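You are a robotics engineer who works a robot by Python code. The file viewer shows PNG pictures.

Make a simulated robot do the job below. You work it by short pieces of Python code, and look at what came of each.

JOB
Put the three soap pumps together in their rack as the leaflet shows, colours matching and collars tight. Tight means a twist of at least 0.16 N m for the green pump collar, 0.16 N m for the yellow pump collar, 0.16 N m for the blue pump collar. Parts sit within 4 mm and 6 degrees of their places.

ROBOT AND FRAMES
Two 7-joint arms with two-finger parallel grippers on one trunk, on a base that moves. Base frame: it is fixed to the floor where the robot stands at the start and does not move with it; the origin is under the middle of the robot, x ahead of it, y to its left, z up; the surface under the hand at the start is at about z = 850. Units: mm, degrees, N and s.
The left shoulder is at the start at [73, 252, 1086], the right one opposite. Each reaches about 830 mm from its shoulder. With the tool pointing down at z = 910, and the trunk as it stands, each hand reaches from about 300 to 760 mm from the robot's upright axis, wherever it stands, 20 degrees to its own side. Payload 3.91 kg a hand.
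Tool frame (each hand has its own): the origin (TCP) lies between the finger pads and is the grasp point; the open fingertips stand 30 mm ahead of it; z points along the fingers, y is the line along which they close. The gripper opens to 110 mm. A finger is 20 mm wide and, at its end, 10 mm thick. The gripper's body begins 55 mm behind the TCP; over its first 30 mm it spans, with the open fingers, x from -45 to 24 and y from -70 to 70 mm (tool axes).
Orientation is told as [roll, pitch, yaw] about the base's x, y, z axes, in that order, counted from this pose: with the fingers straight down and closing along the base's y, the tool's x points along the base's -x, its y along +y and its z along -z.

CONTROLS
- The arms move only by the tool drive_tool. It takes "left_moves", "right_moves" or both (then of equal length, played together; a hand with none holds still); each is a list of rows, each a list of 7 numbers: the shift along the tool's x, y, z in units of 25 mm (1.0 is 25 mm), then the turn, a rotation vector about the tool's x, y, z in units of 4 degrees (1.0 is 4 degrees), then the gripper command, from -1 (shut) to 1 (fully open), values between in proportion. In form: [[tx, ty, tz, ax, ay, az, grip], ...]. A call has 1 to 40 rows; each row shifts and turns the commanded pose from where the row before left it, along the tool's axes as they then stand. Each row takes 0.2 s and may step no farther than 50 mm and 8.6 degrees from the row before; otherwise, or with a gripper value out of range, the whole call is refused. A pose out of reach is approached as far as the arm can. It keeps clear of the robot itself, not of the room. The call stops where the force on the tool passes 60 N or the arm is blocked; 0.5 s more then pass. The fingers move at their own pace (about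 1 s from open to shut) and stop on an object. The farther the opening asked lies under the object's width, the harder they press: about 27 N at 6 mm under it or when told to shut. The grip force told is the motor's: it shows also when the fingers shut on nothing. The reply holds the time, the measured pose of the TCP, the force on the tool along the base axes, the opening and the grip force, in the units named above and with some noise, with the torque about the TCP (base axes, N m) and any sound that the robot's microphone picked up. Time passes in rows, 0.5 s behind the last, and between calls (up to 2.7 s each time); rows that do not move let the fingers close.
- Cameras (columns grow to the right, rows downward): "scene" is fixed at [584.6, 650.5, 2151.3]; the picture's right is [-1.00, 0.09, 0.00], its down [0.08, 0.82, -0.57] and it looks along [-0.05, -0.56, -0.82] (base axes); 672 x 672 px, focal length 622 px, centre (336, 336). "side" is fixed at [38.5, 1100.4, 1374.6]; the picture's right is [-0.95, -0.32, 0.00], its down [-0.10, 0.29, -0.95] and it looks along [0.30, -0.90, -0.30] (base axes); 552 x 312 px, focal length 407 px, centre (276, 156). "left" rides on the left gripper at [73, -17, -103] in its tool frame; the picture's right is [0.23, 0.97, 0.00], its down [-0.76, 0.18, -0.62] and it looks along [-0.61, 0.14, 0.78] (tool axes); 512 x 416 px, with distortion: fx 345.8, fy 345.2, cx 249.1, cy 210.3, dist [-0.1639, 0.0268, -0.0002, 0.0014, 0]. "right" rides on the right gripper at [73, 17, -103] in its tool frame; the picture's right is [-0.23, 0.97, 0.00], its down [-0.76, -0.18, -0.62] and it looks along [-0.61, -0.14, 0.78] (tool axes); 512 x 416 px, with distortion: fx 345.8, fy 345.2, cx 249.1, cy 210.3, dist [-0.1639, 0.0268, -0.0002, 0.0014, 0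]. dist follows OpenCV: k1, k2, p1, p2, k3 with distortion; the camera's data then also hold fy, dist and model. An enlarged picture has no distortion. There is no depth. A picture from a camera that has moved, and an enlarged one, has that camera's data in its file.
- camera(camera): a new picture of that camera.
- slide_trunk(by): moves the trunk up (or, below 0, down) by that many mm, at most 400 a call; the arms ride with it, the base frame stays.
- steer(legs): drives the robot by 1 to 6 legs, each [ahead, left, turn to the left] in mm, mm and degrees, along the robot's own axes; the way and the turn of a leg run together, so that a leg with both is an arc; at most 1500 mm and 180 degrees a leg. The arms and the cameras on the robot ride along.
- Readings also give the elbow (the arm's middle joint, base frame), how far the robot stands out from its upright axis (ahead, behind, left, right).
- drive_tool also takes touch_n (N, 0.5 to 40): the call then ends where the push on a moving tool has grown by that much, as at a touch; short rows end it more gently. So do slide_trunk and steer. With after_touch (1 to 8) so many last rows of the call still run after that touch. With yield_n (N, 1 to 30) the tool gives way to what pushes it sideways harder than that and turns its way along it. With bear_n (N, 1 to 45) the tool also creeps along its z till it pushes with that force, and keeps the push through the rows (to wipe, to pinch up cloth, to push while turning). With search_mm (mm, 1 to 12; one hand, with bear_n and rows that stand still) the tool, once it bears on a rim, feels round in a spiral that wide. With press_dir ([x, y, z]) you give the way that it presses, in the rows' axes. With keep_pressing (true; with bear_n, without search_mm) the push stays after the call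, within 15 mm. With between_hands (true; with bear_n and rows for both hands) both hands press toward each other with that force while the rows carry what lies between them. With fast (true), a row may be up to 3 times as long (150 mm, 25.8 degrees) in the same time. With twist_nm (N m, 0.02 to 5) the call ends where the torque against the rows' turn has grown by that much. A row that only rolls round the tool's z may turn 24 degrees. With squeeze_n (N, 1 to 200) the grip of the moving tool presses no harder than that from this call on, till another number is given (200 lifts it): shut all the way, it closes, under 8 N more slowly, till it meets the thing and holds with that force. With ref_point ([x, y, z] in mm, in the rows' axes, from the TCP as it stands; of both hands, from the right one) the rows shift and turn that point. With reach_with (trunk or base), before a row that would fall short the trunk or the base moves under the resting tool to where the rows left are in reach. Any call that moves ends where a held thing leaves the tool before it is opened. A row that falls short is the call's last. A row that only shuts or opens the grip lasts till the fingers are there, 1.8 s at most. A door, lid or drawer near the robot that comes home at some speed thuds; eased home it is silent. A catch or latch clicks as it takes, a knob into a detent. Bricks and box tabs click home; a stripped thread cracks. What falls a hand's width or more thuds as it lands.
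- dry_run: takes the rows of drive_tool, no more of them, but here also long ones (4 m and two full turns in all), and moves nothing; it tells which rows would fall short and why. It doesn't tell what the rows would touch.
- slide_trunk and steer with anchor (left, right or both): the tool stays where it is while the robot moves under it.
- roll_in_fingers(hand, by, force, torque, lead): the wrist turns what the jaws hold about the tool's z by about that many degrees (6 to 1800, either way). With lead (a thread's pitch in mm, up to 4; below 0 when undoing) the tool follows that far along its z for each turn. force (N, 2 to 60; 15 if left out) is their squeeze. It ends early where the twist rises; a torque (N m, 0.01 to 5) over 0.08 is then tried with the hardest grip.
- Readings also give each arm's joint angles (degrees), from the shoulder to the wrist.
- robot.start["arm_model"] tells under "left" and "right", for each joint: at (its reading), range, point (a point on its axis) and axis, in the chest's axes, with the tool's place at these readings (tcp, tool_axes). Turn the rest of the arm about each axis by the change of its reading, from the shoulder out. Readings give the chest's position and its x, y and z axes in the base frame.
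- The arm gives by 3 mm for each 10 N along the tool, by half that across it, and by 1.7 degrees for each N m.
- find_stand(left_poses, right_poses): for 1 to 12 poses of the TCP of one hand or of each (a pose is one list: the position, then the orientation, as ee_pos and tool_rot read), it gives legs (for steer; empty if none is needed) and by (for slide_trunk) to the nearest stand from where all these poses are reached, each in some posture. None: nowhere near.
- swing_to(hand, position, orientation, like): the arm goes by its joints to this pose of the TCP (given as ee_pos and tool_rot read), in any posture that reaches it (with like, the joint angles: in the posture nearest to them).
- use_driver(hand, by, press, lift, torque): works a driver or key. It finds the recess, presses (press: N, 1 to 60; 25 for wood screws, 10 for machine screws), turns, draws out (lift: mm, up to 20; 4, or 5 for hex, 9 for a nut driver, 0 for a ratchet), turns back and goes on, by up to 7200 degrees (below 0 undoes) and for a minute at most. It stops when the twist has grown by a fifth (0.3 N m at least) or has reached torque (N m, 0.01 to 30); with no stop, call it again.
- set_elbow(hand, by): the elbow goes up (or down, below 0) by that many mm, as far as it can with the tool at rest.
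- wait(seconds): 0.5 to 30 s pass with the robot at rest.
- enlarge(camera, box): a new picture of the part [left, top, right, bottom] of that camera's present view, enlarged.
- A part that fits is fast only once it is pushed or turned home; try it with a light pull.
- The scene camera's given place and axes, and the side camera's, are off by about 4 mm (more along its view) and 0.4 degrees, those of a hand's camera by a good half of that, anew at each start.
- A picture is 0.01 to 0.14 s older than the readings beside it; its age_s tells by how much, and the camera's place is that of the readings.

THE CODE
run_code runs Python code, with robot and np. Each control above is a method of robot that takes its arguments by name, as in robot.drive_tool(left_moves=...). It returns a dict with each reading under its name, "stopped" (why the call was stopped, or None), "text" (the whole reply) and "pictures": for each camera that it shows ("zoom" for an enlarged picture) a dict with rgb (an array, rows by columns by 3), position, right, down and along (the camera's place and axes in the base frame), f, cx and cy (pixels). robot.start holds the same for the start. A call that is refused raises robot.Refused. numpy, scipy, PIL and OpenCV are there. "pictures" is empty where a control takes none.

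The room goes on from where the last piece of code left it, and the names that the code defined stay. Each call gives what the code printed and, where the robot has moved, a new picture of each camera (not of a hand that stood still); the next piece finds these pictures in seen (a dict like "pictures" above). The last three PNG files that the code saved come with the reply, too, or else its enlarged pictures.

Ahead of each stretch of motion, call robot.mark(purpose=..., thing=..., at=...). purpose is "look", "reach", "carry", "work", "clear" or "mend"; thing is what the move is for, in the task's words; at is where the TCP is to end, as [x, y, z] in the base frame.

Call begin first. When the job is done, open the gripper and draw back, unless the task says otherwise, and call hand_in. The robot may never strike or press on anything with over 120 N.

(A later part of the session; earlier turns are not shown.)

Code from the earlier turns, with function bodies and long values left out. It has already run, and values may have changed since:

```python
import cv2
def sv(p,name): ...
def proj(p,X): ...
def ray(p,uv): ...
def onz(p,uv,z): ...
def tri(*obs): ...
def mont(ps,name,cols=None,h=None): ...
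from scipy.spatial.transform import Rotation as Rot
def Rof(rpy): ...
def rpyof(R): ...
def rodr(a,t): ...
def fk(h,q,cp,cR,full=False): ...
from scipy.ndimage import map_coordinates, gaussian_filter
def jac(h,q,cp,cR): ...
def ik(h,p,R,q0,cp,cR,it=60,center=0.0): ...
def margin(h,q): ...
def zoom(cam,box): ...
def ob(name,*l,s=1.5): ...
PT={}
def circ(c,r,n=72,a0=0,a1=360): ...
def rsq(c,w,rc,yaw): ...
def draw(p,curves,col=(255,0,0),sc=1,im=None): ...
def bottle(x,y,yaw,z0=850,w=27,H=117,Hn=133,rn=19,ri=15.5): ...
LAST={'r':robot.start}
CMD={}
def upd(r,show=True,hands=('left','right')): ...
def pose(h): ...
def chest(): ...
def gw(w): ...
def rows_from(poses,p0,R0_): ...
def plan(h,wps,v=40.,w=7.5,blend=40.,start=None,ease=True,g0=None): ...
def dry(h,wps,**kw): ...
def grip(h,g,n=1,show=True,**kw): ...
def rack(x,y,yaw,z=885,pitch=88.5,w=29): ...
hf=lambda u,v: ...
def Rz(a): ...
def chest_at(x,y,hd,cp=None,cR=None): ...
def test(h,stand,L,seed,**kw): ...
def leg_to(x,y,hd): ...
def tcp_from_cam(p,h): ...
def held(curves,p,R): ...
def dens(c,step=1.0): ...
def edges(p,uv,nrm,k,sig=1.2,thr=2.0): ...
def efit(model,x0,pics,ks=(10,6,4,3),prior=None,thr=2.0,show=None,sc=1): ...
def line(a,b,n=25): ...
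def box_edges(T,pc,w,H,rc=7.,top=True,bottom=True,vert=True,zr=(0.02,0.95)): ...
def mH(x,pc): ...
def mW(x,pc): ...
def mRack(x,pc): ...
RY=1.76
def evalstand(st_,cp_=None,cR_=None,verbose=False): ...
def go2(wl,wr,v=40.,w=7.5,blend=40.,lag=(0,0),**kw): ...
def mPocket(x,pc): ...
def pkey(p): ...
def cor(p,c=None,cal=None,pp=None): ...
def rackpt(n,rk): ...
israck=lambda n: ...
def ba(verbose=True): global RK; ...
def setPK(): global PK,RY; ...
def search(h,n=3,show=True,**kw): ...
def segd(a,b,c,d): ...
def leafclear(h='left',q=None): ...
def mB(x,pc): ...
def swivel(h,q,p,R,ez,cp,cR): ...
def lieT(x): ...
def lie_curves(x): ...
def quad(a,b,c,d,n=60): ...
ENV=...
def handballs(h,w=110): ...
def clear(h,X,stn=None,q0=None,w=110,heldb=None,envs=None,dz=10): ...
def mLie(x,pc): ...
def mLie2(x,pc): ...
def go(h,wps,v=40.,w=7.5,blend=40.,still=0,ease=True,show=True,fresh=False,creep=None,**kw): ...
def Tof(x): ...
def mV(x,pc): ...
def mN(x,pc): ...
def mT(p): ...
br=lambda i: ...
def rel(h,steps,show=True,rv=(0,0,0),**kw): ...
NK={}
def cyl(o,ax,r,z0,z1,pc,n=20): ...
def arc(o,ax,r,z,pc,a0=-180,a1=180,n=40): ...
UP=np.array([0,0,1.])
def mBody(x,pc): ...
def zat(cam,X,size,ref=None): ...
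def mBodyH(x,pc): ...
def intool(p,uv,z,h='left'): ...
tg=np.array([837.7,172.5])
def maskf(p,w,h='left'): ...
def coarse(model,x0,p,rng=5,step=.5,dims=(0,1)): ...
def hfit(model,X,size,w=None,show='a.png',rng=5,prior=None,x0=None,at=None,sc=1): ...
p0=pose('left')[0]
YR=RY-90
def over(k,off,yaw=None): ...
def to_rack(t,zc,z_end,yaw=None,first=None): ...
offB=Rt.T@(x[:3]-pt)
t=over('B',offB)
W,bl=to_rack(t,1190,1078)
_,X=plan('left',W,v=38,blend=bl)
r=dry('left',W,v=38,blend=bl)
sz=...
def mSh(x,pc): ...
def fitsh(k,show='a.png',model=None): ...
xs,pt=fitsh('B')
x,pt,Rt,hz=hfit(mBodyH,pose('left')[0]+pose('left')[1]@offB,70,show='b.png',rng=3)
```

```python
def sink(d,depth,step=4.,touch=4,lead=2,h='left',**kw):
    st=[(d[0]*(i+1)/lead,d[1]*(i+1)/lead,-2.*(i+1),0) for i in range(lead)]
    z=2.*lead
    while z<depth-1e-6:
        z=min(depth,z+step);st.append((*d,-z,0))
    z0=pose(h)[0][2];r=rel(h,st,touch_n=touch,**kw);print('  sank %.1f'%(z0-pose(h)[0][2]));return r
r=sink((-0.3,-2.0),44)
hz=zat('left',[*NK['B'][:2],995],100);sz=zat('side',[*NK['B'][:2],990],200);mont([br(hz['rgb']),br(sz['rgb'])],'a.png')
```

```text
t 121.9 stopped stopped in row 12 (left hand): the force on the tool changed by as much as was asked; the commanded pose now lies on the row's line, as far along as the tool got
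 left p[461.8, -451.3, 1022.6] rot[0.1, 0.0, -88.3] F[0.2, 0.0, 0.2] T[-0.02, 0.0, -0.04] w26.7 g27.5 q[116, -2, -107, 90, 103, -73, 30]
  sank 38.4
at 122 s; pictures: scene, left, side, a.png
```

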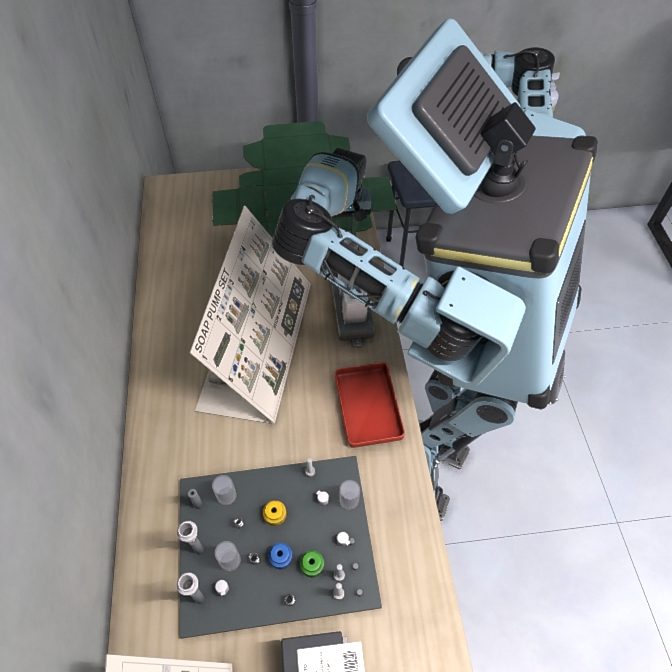

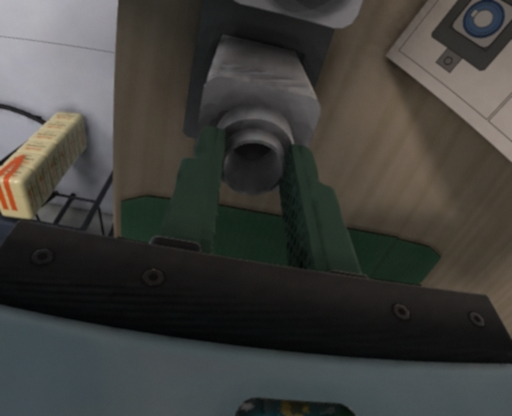

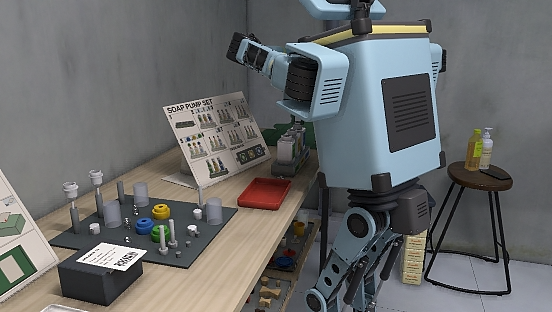

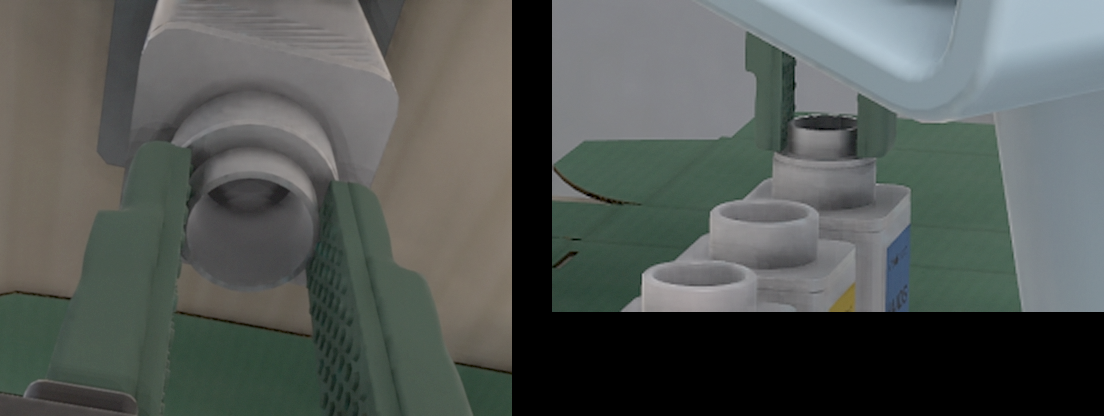

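```python
def letgo(thing,w,up,h='left'):
    p=pose(h)[0];robot.mark(purpose='clear',thing=thing,at=[float(p[0]),float(p[1]),float(p[2]+up)])
    g=gw(w);n=max(2,int(np.ceil(up/32)));s=np.cumsum(np.r_[.45,np.ones(n-1),.5]);s=s/s[-1]*up
    r=rel(h,[(0,0,0,0,g)]+[(0,0,z,0,g) for z in s],show=False)
    e=np.array(r[h+'_tool_rot'],float);CMD[h]=(np.array(r[h+'_ee_pos'],float),e);print('let go',r[h+'_ee_pos'],r['stopped'],r[h+'_width']);return r
def safe(W,bl,w=60,heldb=None,v=40,lim=22):
    _,X=plan('left',W,v=v,blend=bl);cp,cR=chest();B=handballs('left',w)
    if heldb is not None:B=np.vstack([B,heldb])
    m=min((ENV['leaf'].query(B[:,:3]@Rof(x[3:6]).T+x[:3])[0]-B[:,3]).min() for x in X)
    rows,_=plan('left',W,v=v,blend=bl);t=robot.dry_run(left_moves=rows)['text'];print('  leaflet %.0f;'%m,len(rows),t)
    assert m>lim and t.startswith('every row is in reach')
def to_mat(thing,P,zh,yaw,w,zc=1090,zg=None,via=None,creep=14):
    robot.mark(purpose='reach',thing=thing,at=[float(P[0]),float(P[1]),float(zh if zg is None else zg)])
    y0=CMD['left'][1][2];f=lambda s:[0,0,y0+(yaw-y0)*s];g=gw(w);z0=CMD['left'][0][2]
    W=[([570,-170,max(zc,z0)],f(.35),g)]+(via or [([655,40,zc],f(.65),g)])+[([P[0],P[1],min(zc,zh+creep+70)],f(1),g),([P[0],P[1],zh+creep],f(1),g)]
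    bl=[100]*(len(W)-2)+[min(30,(W[-2][0][2]-W[-1][0][2])/2)]
    safe(W,bl,w);return go('left',W,blend=bl,creep=np.array([0,0,-creep]))
letgo('pump body',44,55)
b=PT['body2'];to_mat('pump body',b,1044,-10,44,zc=1095,zg=1016)
x,pt,Rt,hz=hfit(mBodyH,b,70);print(b)
```

```text
let go [463.3, -451.6, 1077.2] None 44.3
  leaflet 112; 23 every row is in reach
t 129.1 stopped None
 left p[830.0, 266.3, 1046.0] rot[0.3, 0.2, -9.8] F[0.7, -0.1, -0.2] T[-0.03, -0.01, 0.0] w44.3 g0.1 q[125, 87, -113, 66, 91, -89, -1]
  off [-2.8  0.4  2. ] rows 26 elbow [524.2, 284.3, 1240.1]
fit [833.37 268.35 994.93] n 130 med 0.18 inl 0.98
  cam tcp [ 829.4  267.9 1045.2] part-tcp [  4.    0.5 -50.3] in tool [-3.9  0.9 50.3]
[832.8 265.9 994.2]
at 129 s; pictures: scene, left, side, a.png
```

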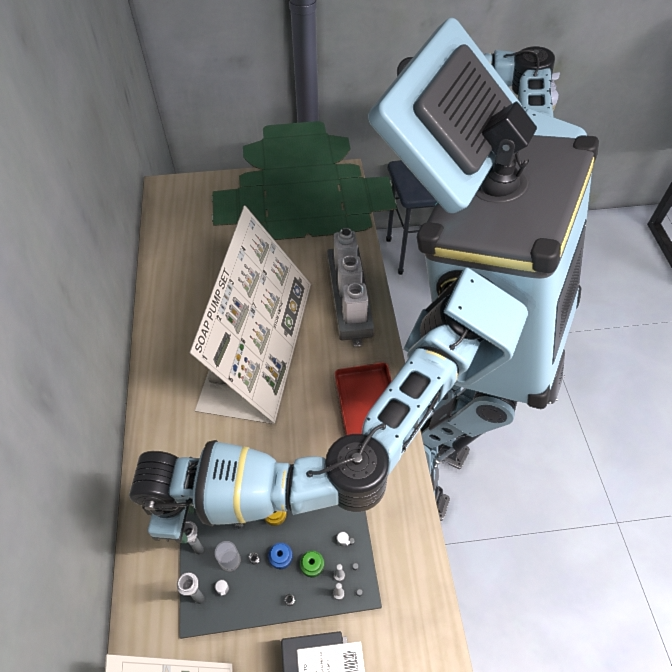

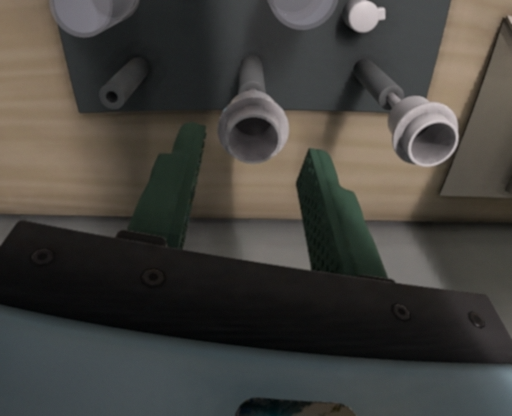

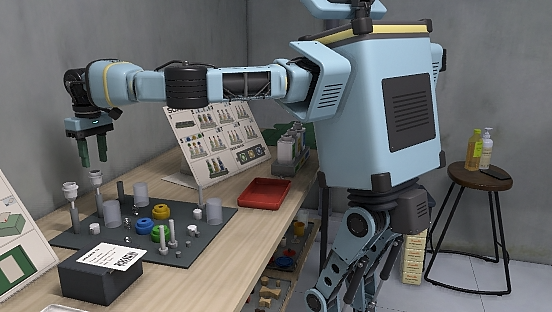

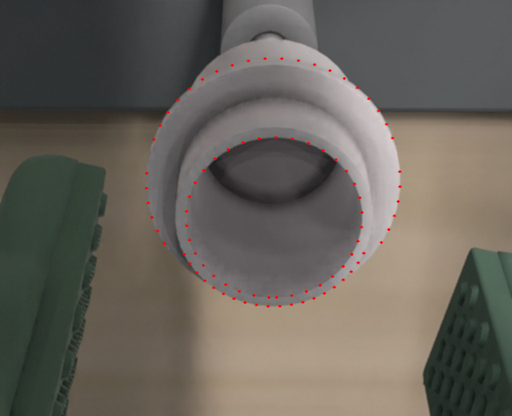

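```python
def aim(delta,k=.5):
    """commanded xy that should shift the real hand by delta"""
    p=pose('left')[0];return p[:2]+np.array(delta[:2])-k*(p[:2]-CMD['left'][0][:2])
def take_body(delta,k):
    tg=aim(delta);e=CMD['left'][1]
    r=go('left',[([*tg,1030],e,gw(36)),([*tg,1020],e,gw(33)),([*tg,1009],e,gw(33))],v=4,ease=False,blend=2,touch_n=3)
    z=pose('left')[0][2];print('  off xy',pose('left')[0][:2]-tg)
    assert 1012.5<z<1018,z
    r=grip('left',-1);assert 25<r['left_width']<29
    robot.mark(purpose='carry',thing='pump body',at=[float(NK[k][0]),float(NK[k][1]),1022.])
    CMD['left']=(np.r_[tg,z],e)
    go('left',[([*tg,1110],e,None)],v=16)
    x,pt,Rt,hz=hfit(mBodyH,pose('left')[0]-[0,0,21],70);o=Rt.T@(x-pt)
    o=o+(20-o[2])*(o-[73,-17,-103])/(o[2]+103);print('  in hand',o)
    mont([zat('side',pose('left')[0]-[0,0,90],330)],'b.png');return o
offB=take_body(x-pt,'Y')
```

```text
t 131.5 stopped stopped in row 9 (left hand): the force on the tool changed by as much as was asked; the commanded pose now lies on the row's line, as far along as the tool got
 left p[835.0, 266.9, 1014.2] rot[0.3, 0.3, -9.8] F[0.2, 0.0, 0.0] T[0.03, 0.01, -0.01] w33.8 g0.0 q[120, 86, -114, 64, 94, -84, -2]
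  off xy [-0.3  0.3]
t 132.1 stopped None
 left p[833.5, 267.5, 1014.8] rot[0.3, 0.3, -9.8] F[1.2, -0.8, 0.6] T[0.03, 0.02, 0.0] w26.7 g27.0 q[120, 86, -114, 64, 94, -84, -2]
t 134.1 stopped None
 left p[835.0, 266.8, 1109.3] rot[0.3, 0.3, -9.8] F[0.3, 0.2, 0.2] T[-0.01, -0.01, -0.01] w26.7 g27.2 q[128, 85, -104, 63, 87, -100, -2]
  off [-0.3  0.2 -0.7] rows 8 elbow [532.9, 278.3, 1254.6]
fit [ 836.24  267.86 1086.9 ] n 71 med 0.33 inl 0.96
  cam tcp [ 833.9  267.7 1109.7] part-tcp [  2.3   0.2 -22.8] in tool [-2.3  0.4 22.8]
  in hand [-0.6  0.1 20. ]
at 134 s; pictures: scene, left, side, a.png, b.png
```

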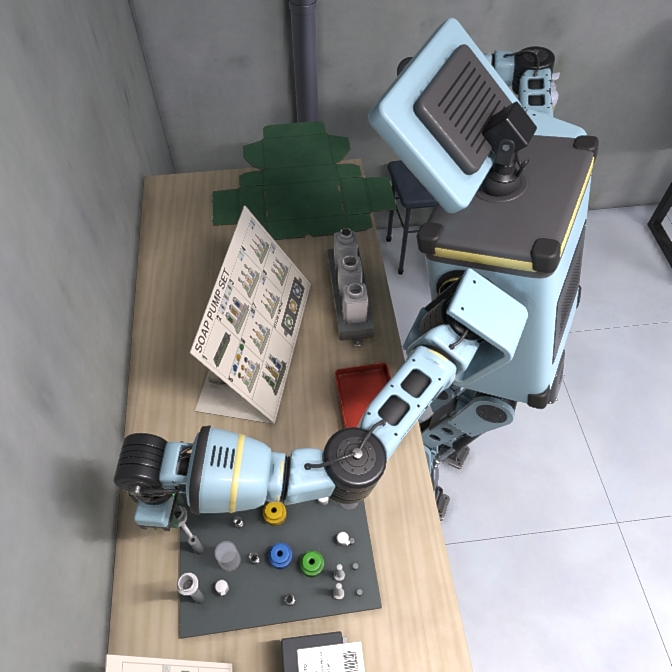

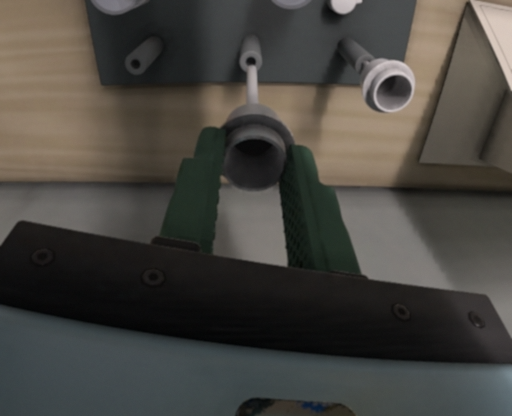

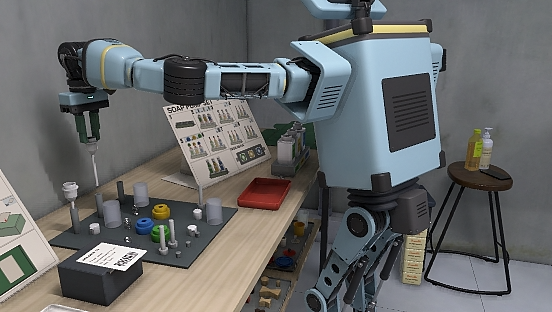

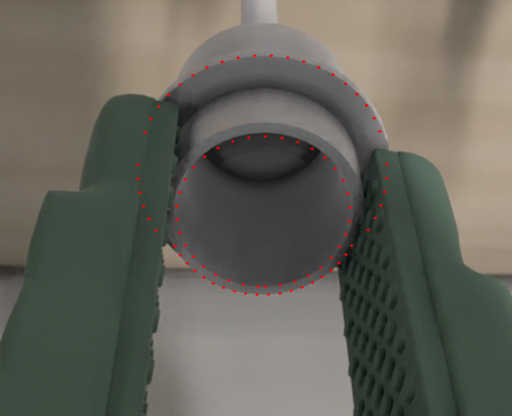

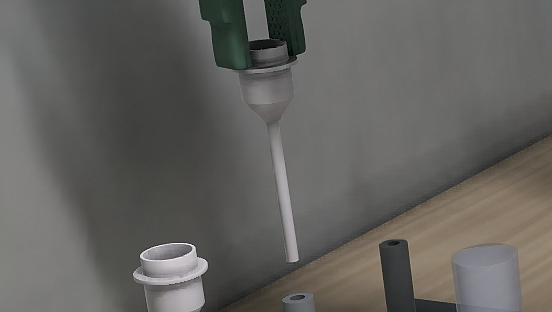

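```python
def put_body(k,off):
    t=over(k,off);W,bl=to_rack(t,1190,1078)
    safe(W,bl,28,np.array([(0,0,z,6) for z in (60,90,120,150)]),v=38)
    r=go('left',W,v=38,blend=bl,creep=np.array([0,0,-14]));assert r['stopped'] is None
    xs,pt=fitsh(k);Rt=pose('left')[1];d=xs[:2]-(pt+Rt@off)[:2];print('  correction',d);assert np.abs(d).max()<5
    d=aim(d)-CMD['left'][0][:2]
    r=sink(d,46)
    hz=zat('left',[*NK[k][:2],995],100);sz=zat('side',[*NK[k][:2],990],200);mont([br(hz['rgb']),br(sz['rgb'])],'b.png')
put_body('Y',offB)
```

```text
leaflet 101; 25 every row is in reach
t 140.2 stopped None
 left p[459.5, -362.4, 1065.1] rot[0.0, -0.1, -88.2] F[0.1, 0.6, -0.4] T[0.02, 0.02, -0.01] w26.7 g27.2 q[120, 12, -103, 111, 102, -76, 38]
  off [-0.6  1.9  1.1] rows 28 elbow [609.1, -105.0, 1321.1]
fit [ 460.09 -365.14  973.9     1.68] n 180 med 0.27 inl 0.98
  cam tcp [ 458.7 -362.8 1063.8] part-tcp [  1.4  -2.3 -89.9] in tool [-2.2  1.4 89.9]
  correction [ 1.4 -1.7]
t 143.3 stopped stopped in row 13 (left hand): the force on the tool changed by as much as was asked; the commanded pose now lies on the row's line, as far along as the tool got
 left p[461.2, -364.2, 1022.4] rot[0.0, -0.1, -88.2] F[0.4, 0.7, -0.3] T[0.01, 0.04, -0.05] w26.7 g26.9 q[116, 11, -106, 111, 97, -73, 39]
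  sank 42.7
at 143 s; pictures: scene, left, side, a.png, b.png
```

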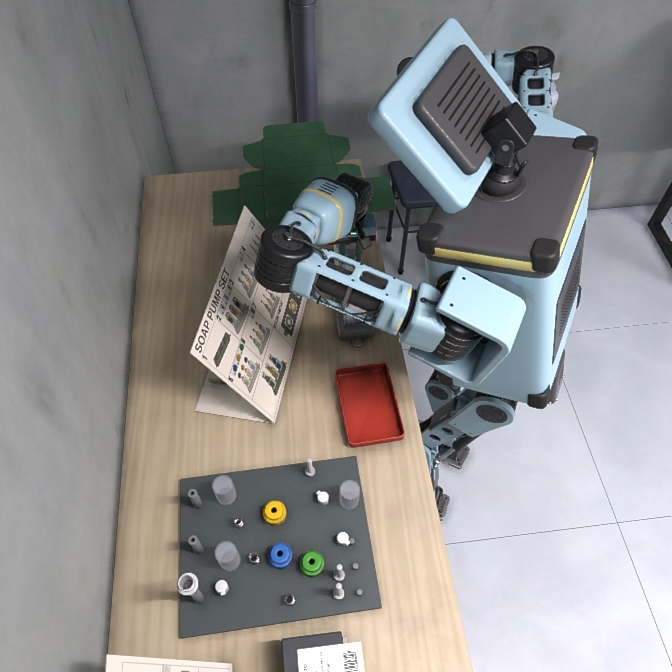

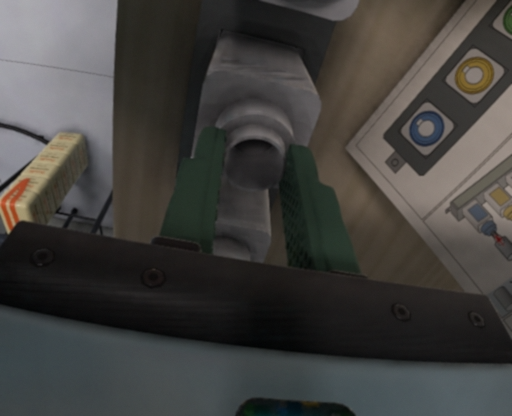

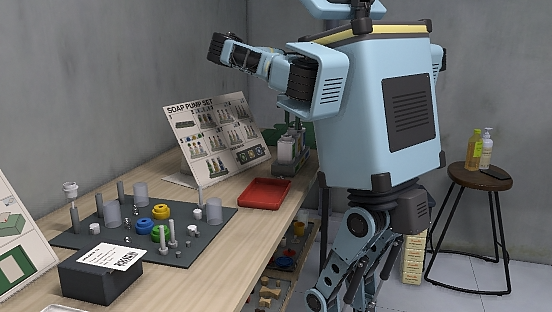

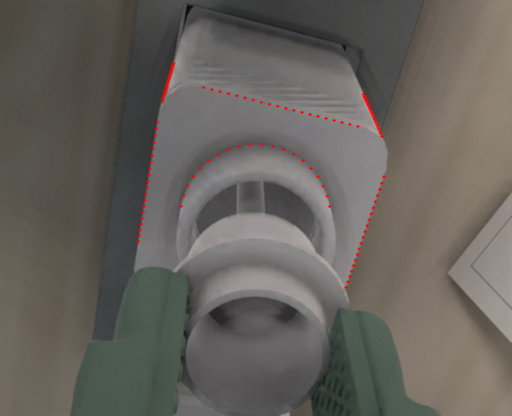

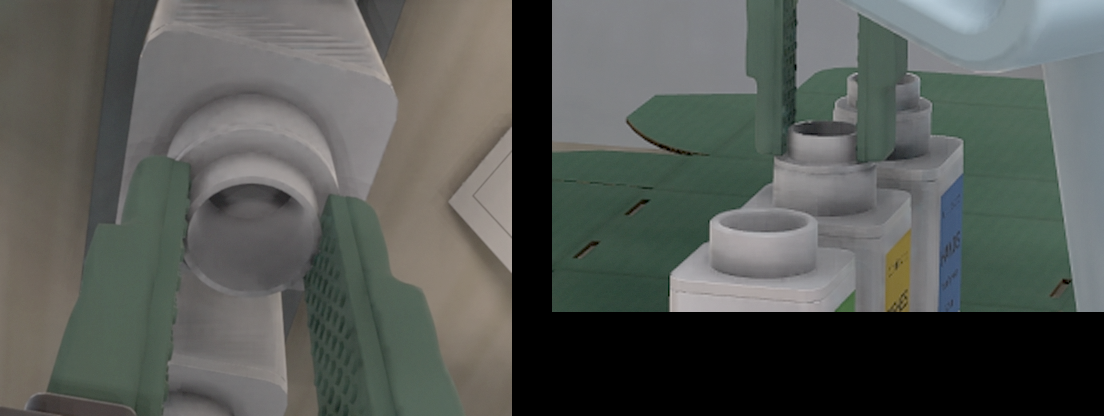

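```python
letgo('pump body',44,55)
b=PT['body3'];to_mat('pump body',b+[1.5,.5,0],1044,-5,44,zc=1095,zg=1016,via=[([660,60,1095],[0,0,-35],gw(44))])
x,pt,Rt,hz=hfit(mBodyH,b,70,show='c.png');print(b);d=x-pt
assert np.abs(d[:2]).max()<6 and 46<-d[2]<55
offB=take_body(d,'G')
```

```text
let go [461.4, -367.2, 1079.8] None 43.5
  leaflet 116; 23 every row is in reach
t 150.4 stopped None
 left p[830.4, 362.9, 1043.0] rot[0.1, 0.0, -5.3] F[-0.2, -0.4, 0.5] T[-0.03, -0.02, -0.04] w43.5 g0.1 q[118, 84, -109, 43, 94, -88, -16]
  off [ 1.1  0.4 -1. ] rows 26 elbow [538.1, 273.5, 1240.6]
fit [830.08 362.37 994.16] n 134 med 0.15 inl 0.99
  cam tcp [ 831.6  363.2 1042.7] part-tcp [ -1.5  -0.9 -48.5] in tool [ 1.5 -1.1 48.5]
[827.8 362.  994.2]
t 152.8 stopped stopped in row 9 (left hand): the force on the tool changed by as much as was asked; the commanded pose now lies on the row's line, as far along as the tool got
 left p[829.9, 361.9, 1014.3] rot[0.1, 0.0, -5.3] F[0.2, -0.3, 0.3] T[-0.01, 0.02, 0.0] w33.3 g0.1 q[112, 84, -110, 42, 99, -83, -17]
  off xy [1.6 0.1]
t 153.3 stopped None
 left p[829.9, 361.7, 1014.6] rot[0.1, -0.1, -5.3] F[-0.2, -0.4, 0.4] T[-0.04, 0.0, -0.02] w26.5 g26.9 q[113, 84, -110, 43, 99, -83, -17]
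t 155.3 stopped None
 left p[829.2, 362.6, 1111.7] rot[0.1, 0.0, -5.3] F[-0.4, 0.3, -0.6] T[0.0, -0.01, 0.0] w26.5 g26.8 q[125, 83, -100, 41, 83, -99, -17]
  off [0.9 0.8 1.7] rows 8 elbow [541.4, 267.9, 1254.4]
fit [ 828.04  363.37 1092.4 ] n 76 med 0.22 inl 0.99
  cam tcp [ 828.9  363.4 1111.7] part-tcp [ -0.9   0.  -19.3] in tool [ 0.9 -0.1 19.3]
  in hand [ 0.5  0.  20. ]
at 155 s; pictures: scene, left, side, c.png, a.png, b.png
```

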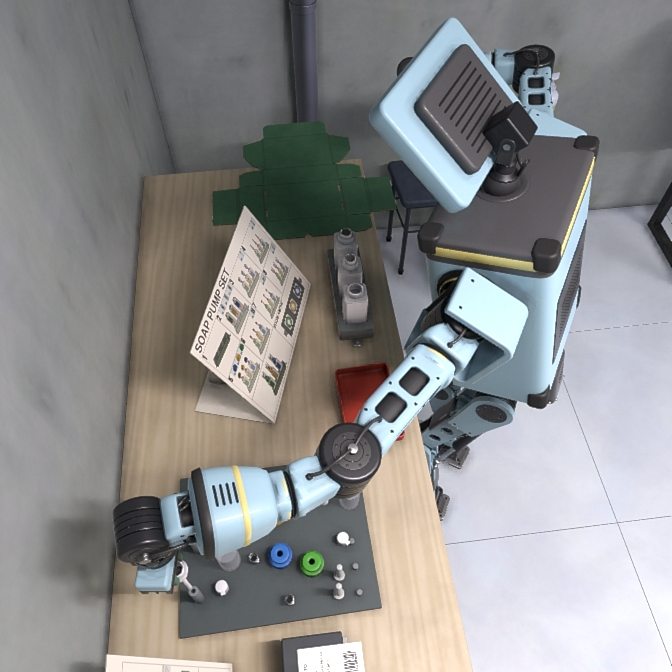

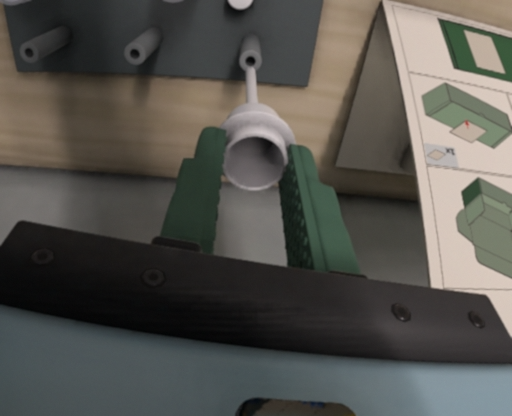

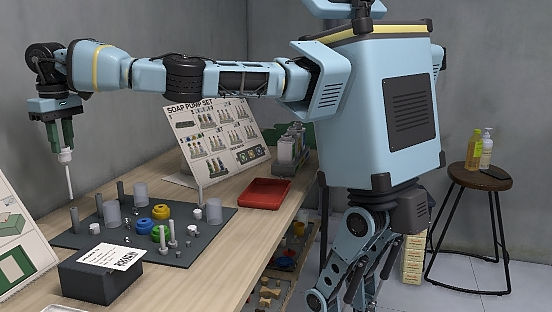

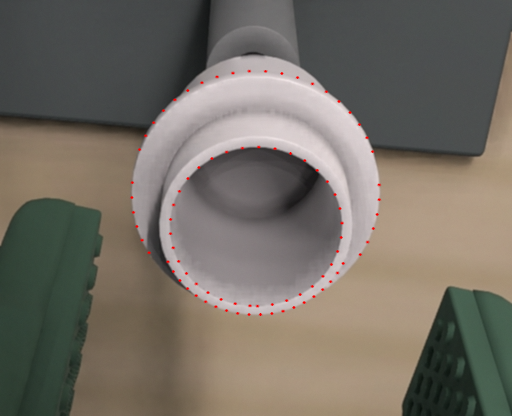

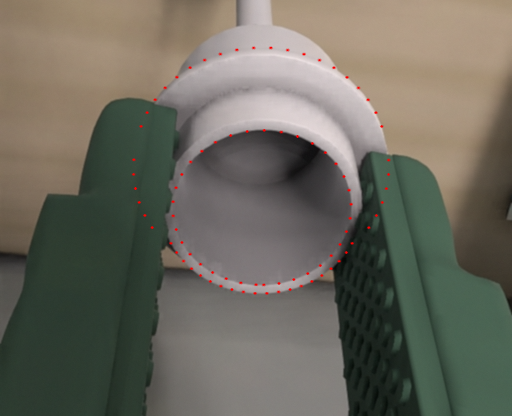

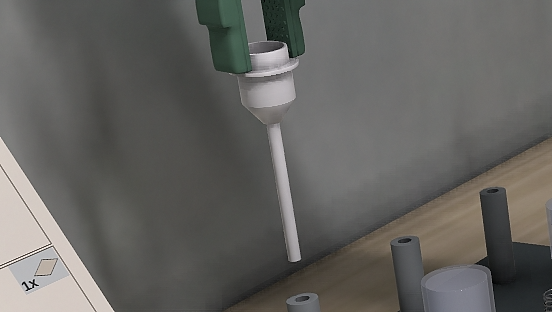

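```python
put_body('G',offB)
ss=zat('side',PT['stem3']-[0,0,37],190);sq=zat('scene',PT['stem3']-[0,0,37],100)
def mStemW(x,pc):
    o=np.array(x[:3]);r,rp,zp,zb=x[3:7]
    return cyl(o,UP,r,-4,zp+12,pc)+cyl(o,UP,rp,zp-2,zb+2,pc,8)+[arc(o,UP,rp,zb+.5,pc,-60,60),arc(o,UP,rp,zp-.5,pc,-60,60),arc(o,UP,r-1,0,pc,130,230,15)]
xs_=efit(mStemW,[*PT['stem3'],5,10,-63,-74],[ss,sq],show='c.png',ks=(8,5,3),thr=.6)
```

```text
leaflet 106; 25 every row is in reach
t 161.3 stopped None
 left p[456.6, -275.6, 1061.9] rot[0.2, 0.4, -88.2] F[-0.2, -0.4, -0.7] T[0.0, 0.0, 0.02] w26.5 g27.2 q[119, 25, -101, 129, 98, -78, 44]
  off [-0.3  1.7 -2.1] rows 28 elbow [634.8, -33.2, 1313.8]
fit [ 456.54 -277.87  973.67    1.57] n 171 med 0.15 inl 0.96
  cam tcp [ 455.7 -274.7 1060.9] part-tcp [  0.9  -3.2 -87.3] in tool [-3.8  0.7 87.3]
  correction [ 0.8 -3.8]
t 164.4 stopped stopped in row 13 (left hand): the force on the tool changed by as much as was asked; the commanded pose now lies on the row's line, as far along as the tool got
 left p[456.7, -277.4, 1022.6] rot[0.1, 0.2, -88.4] F[0.5, -0.1, -0.6] T[-0.01, 0.03, -0.01] w26.5 g26.3 q[114, 24, -105, 128, 92, -76, 45]
  sank 39.3
fit [557.97 378.34 930.17   5.49  10.58 -59.43 -70.82] n 214 med 0.26 inl 0.98
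at 164 s; pictures: scene, left, side, a.png, b.png, c.png
```

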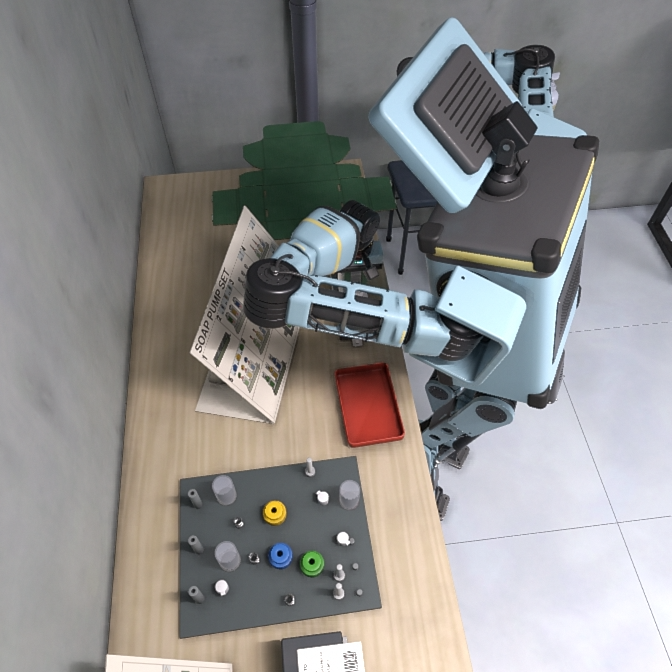

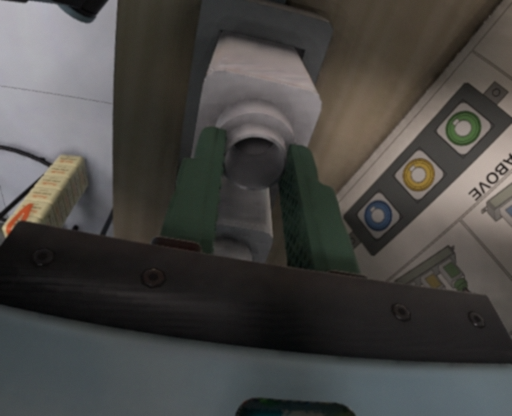

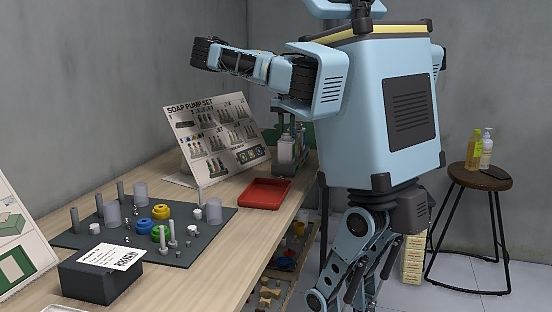

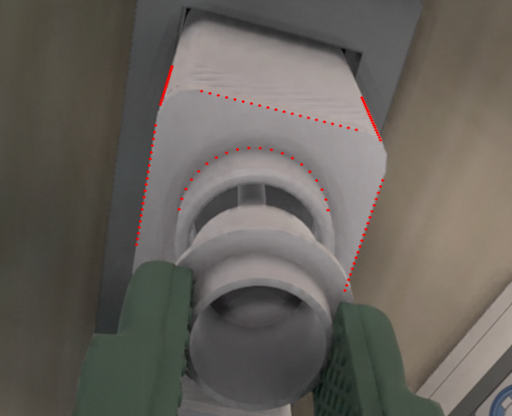

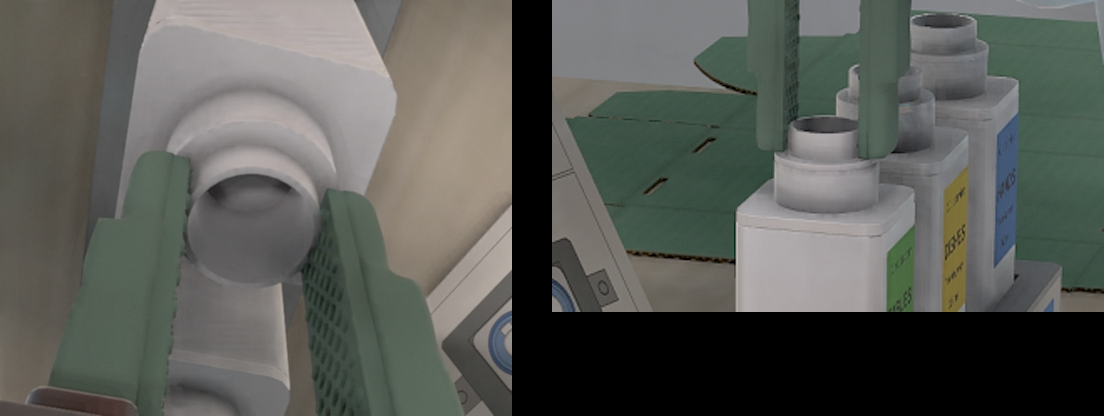

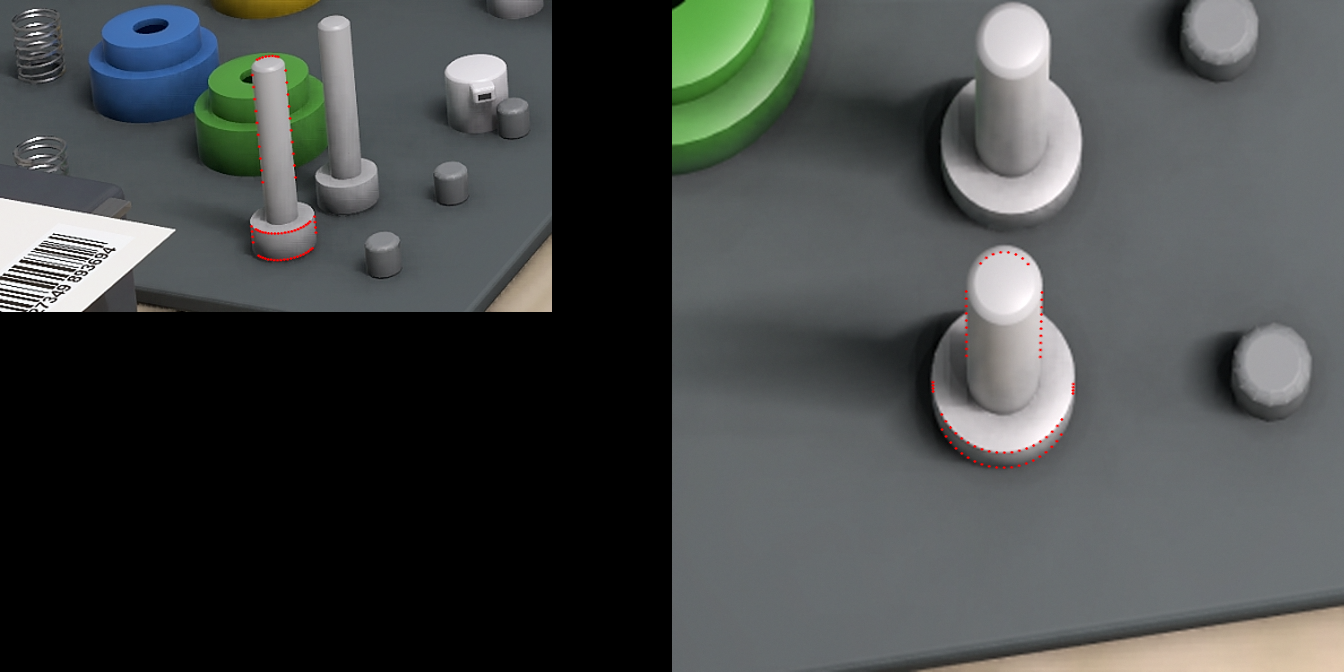

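```python
def mStemH(x,pc):
    o=np.array(x[:3]);ax=UP if len(x)==3 else Rot.from_rotvec(np.radians([x[3],x[4],0])).apply(UP)
    return cyl(o,ax,5.5,-3,-32,pc,30)+[arc(o,ax,10.6,-70.5,pc,-70,70),arc(o,ax,10.6,-60,pc,85,125,10),arc(o,ax,10.6,-60,pc,-125,-85,10),arc(o,ax,5.35,-.9,pc,110,250,30)]
letgo('pump body',44,55)
b=PT['stem1'];y0=CMD['left'][1][2]
robot.mark(purpose='reach',thing='stem',at=[596,123,930])
W=[([590,-150,1080],[0,0,-60],gw(35)),([622,20,1060],[0,0,-35],gw(28)),([b[0],b[1],1030],[0,0,-20],gw(28)),([b[0],b[1],992],[0,0,-20],gw(28))];bl=[100,70,19]
safe(W,bl,30);go('left',W,blend=bl,creep=np.array([0,0,-14]))
x,pt,Rt,hz=hfit(mStemH,b,80,at=b-[0,0,25],sc=2,rng=4);print(b)
mont([br(zat('scene',[*NK['Y'][:2],990],260)['rgb']),br(zat('side',[*NK['Y'][:2],990],220)['rgb'])],'b.png')
```

```text
let go [456.8, -278.7, 1078.3] None 44.3
  leaflet 113; 14 every row is in reach
t 169.6 stopped None
 left p[596.3, 125.4, 975.6] rot[0.0, -0.1, -20.3] F[-0.5, -0.5, 0.3] T[-0.01, 0.0, 0.03] w28.3 g0.0 q[119, 114, -116, 134, 77, -86, 32]
  off [ 0.3  2.4 -2.4] rows 17 elbow [385.2, 346.0, 1193.0]
fit [597.81 121.23 930.67] n 115 med 0.08 inl 1.00
  cam tcp [596.6 123.7 975.4] part-tcp [  1.2  -2.4 -44.7] in tool [-1.8 -1.9 44.7]
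[596.  123.  929.8]
at 170 s; pictures: scene, left, side, a.png, b.png
```

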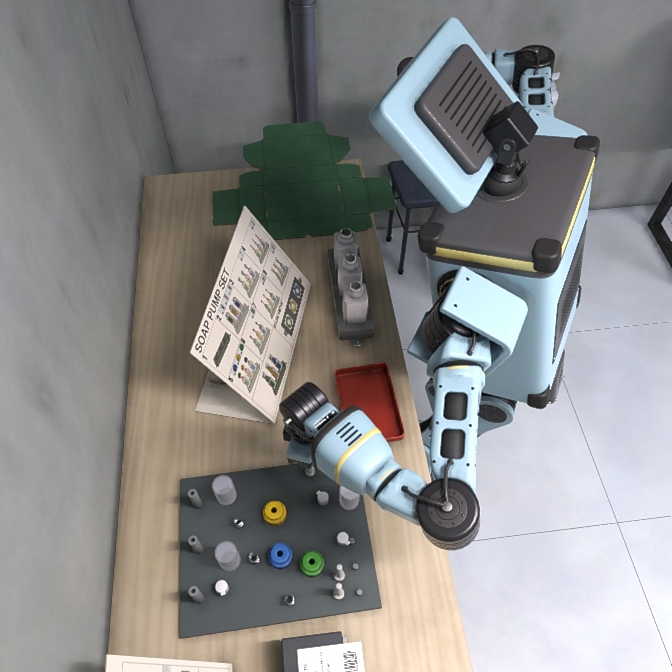

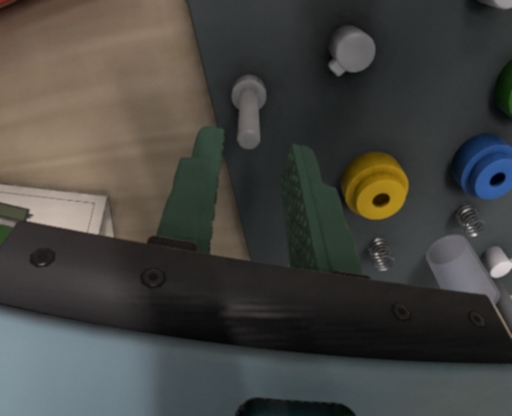

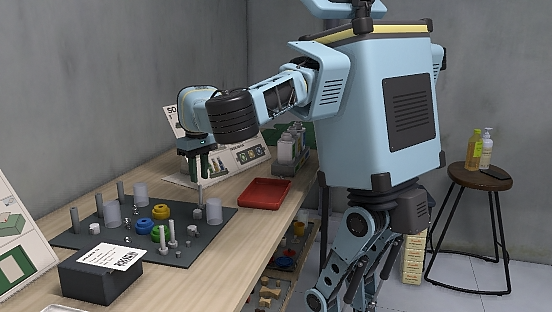

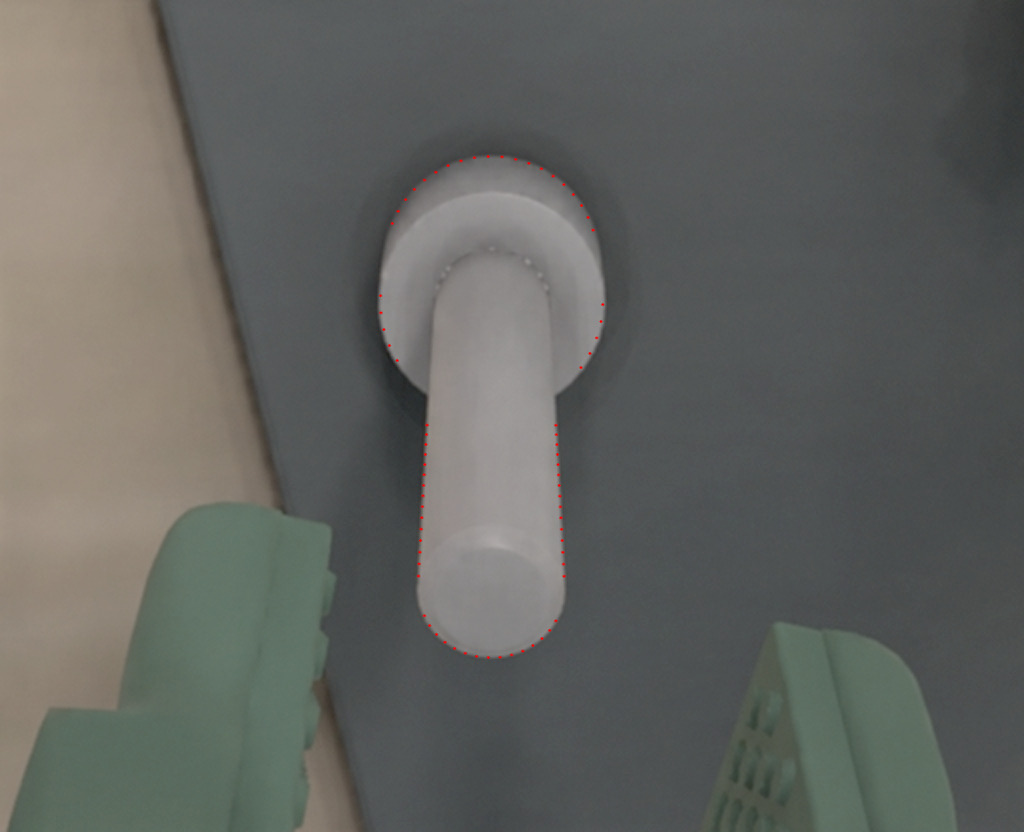

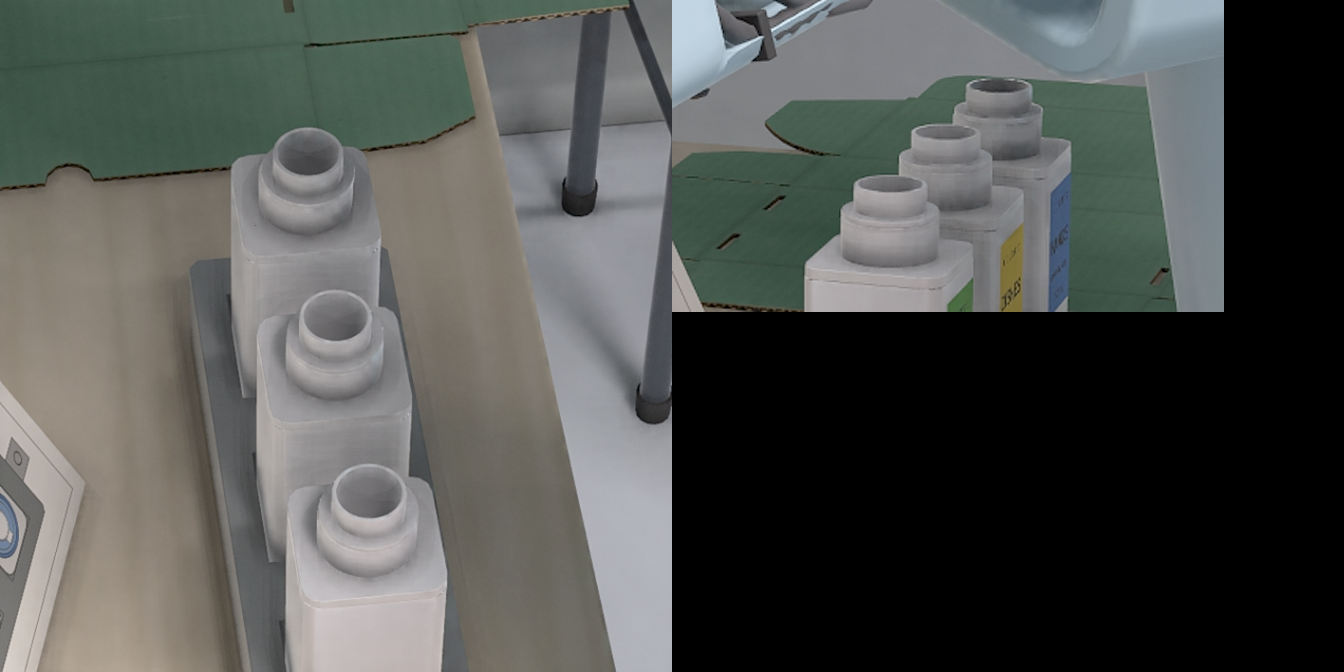

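```python
def fitring(k):
    p=zat('scene',[*NK[k][:2],995],90)
    return efit(mBodyH,[*NK[k][:2],1002],[p],ks=(8,5,3),thr=.6,prior=[3,3,.02])
RG={k:fitring(k) for k in 'BYG'}
def pick(thing,delta,z,w,wlim,k,zto,v=14,**kw):
    tg=aim(delta);e=CMD['left'][1];z0=CMD['left'][0][2]
    r=go('left',[([*tg,z0-(z0-z)*.35],e,None),([*tg,z],e,gw(w))],v=v,blend=5)
    r=grip('left',kw.pop('g',-1),**kw);assert wlim[0]<r['left_width']<wlim[1],r['left_width']
    robot.mark(purpose='carry',thing=thing,at=[float(NK[k][0]),float(NK[k][1]),float(zto)]);return tg
def stem_inhand(show='a.png'):
    p,R=pose('left');x,pt,Rt,hz=hfit(mStemH,p,80,x0=[*p,0,0],at=p-[0,0,25],rng=4,show=show,prior=[3,3,1.,3,3])
    ax=Rot.from_rotvec(np.radians([x[3],x[4],0])).apply(UP);o=Rt.T@(x[:3]-71*ax-pt);print('  piston foot in tool',o,'axis',np.array2string(Rt.T@ax,precision=3));return o
def mRingNear(x,pc):
    o=np.array(x[:3]);R=Rz(RY);W_=lambda l:(R@l.T).T+o-[0,0,28.4]
    return [arc(o,UP,12.4,0,pc,-70,70),arc(o,UP,13.9,0,pc,-70,70),arc(o,UP,13.9,-10,pc,-60,60),arc(o,UP,18.7,-10.1,pc,-110,110,50),arc(o,UP,13.9,0,pc,85,115,8),arc(o,UP,13.9,0,pc,-115,-85,8)]
tg=pick('stem',x-pt,931,19,(8,12),'B',1045)
offS=stem_inhand()
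t=over('B',offS)+RG['B'][:2]-NK['B'][:2];y0=-20
W=[([*tg,1000],[0,0,y0],None),([625,10,1075],[0,0,-40],None),([580,-190,1110],[0,0,-68],None),([*t,1125],[0,0,YR],None),([*t,1097],[0,0,YR],None)];bl=[35,80,100,14]
safe(W,bl,12,v=38);go('left',W,v=38,blend=bl,creep=np.array([0,0,-14]))
offS=stem_inhand('b.png')
x,pt,Rt,hz=hfit(mRingNear,RG['B'],70,show='c.png',rng=4,prior=[3,3,1],sc=2)
d=x[:2]-(pt+Rt@offS)[:2];print('correction',d,'gap',(pt+Rt@offS)[2]-x[2])
```

```text
fit [ 463.01 -452.06 1002.  ] n 46 med 0.34 inl 0.85
fit [ 460.16 -364.69 1002.  ] n 32 med 0.30 inl 0.91
fit [ 456.79 -276.62 1002.  ] n 44 med 0.44 inl 0.84
t 171.3 stopped None
 left p[599.2, 123.0, 929.5] rot[0.0, 0.0, -20.3] F[0.9, 0.6, 0.0] T[0.01, 0.02, -0.03] w19.6 g0.0 q[116, 112, -122, 131, 72, -77, 33]
  off [ 1.9  1.2 -1.5] rows 5 elbow [398.3, 342.2, 1196.5]
t 171.8 stopped None
 left p[599.2, 123.0, 929.5] rot[0.0, 0.0, -20.3] F[-0.9, 1.1, 0.3] T[0.02, 0.02, 0.01] w9.8 g27.2 q[116, 112, -122, 131, 72, -77, 33]
fit [603.18 126.63 925.76   0.48   1.39] n 30 med 0.30 inl 0.90
  cam tcp [598.7 123.3 928.5] part-tcp [ 4.5  3.3 -2.7] in tool [-3.1  4.7  2.7]
  piston foot in tool [-1.2  4.5 73.7] axis [-0.026  0.003 -1.   ]
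  leaflet 123; 21 every row is in reach
t 177.0 stopped None
 left p[456.8, -451.6, 1082.1] rot[0.2, 0.1, -88.3] F[-0.3, -0.3, -0.6] T[-0.05, -0.01, 0.02] w9.8 g26.9 q[117, -1, -99, 90, 104, -81, 30]
  off [-1.7 -0.6 -0.9] rows 24 elbow [576.7, -168.8, 1309.0]
fit [ 460.02 -447.02 1081.79   -0.2     0.59] n 39 med 0.33 inl 0.97
  cam tcp [ 456.8 -451.3 1081.3] part-tcp [3.2 4.3 0.5] in tool [ 4.2  3.3 -0.5]
  piston foot in tool [ 3.9  2.3 70.5] axis [ 0.005  0.015 -1.   ]
fit [ 461.5  -452.75 1004.19] n 111 med 0.25 inl 0.94
  cam tcp [ 456.8 -451.3 1081.3] part-tcp [  4.7  -1.4 -77.1] in tool [-1.6  4.3 77.1]
correction [ 2.2 -5.5] gap 6.608889382042776
at 177 s; pictures: scene, left, side, a.png, b.png, c.png
```

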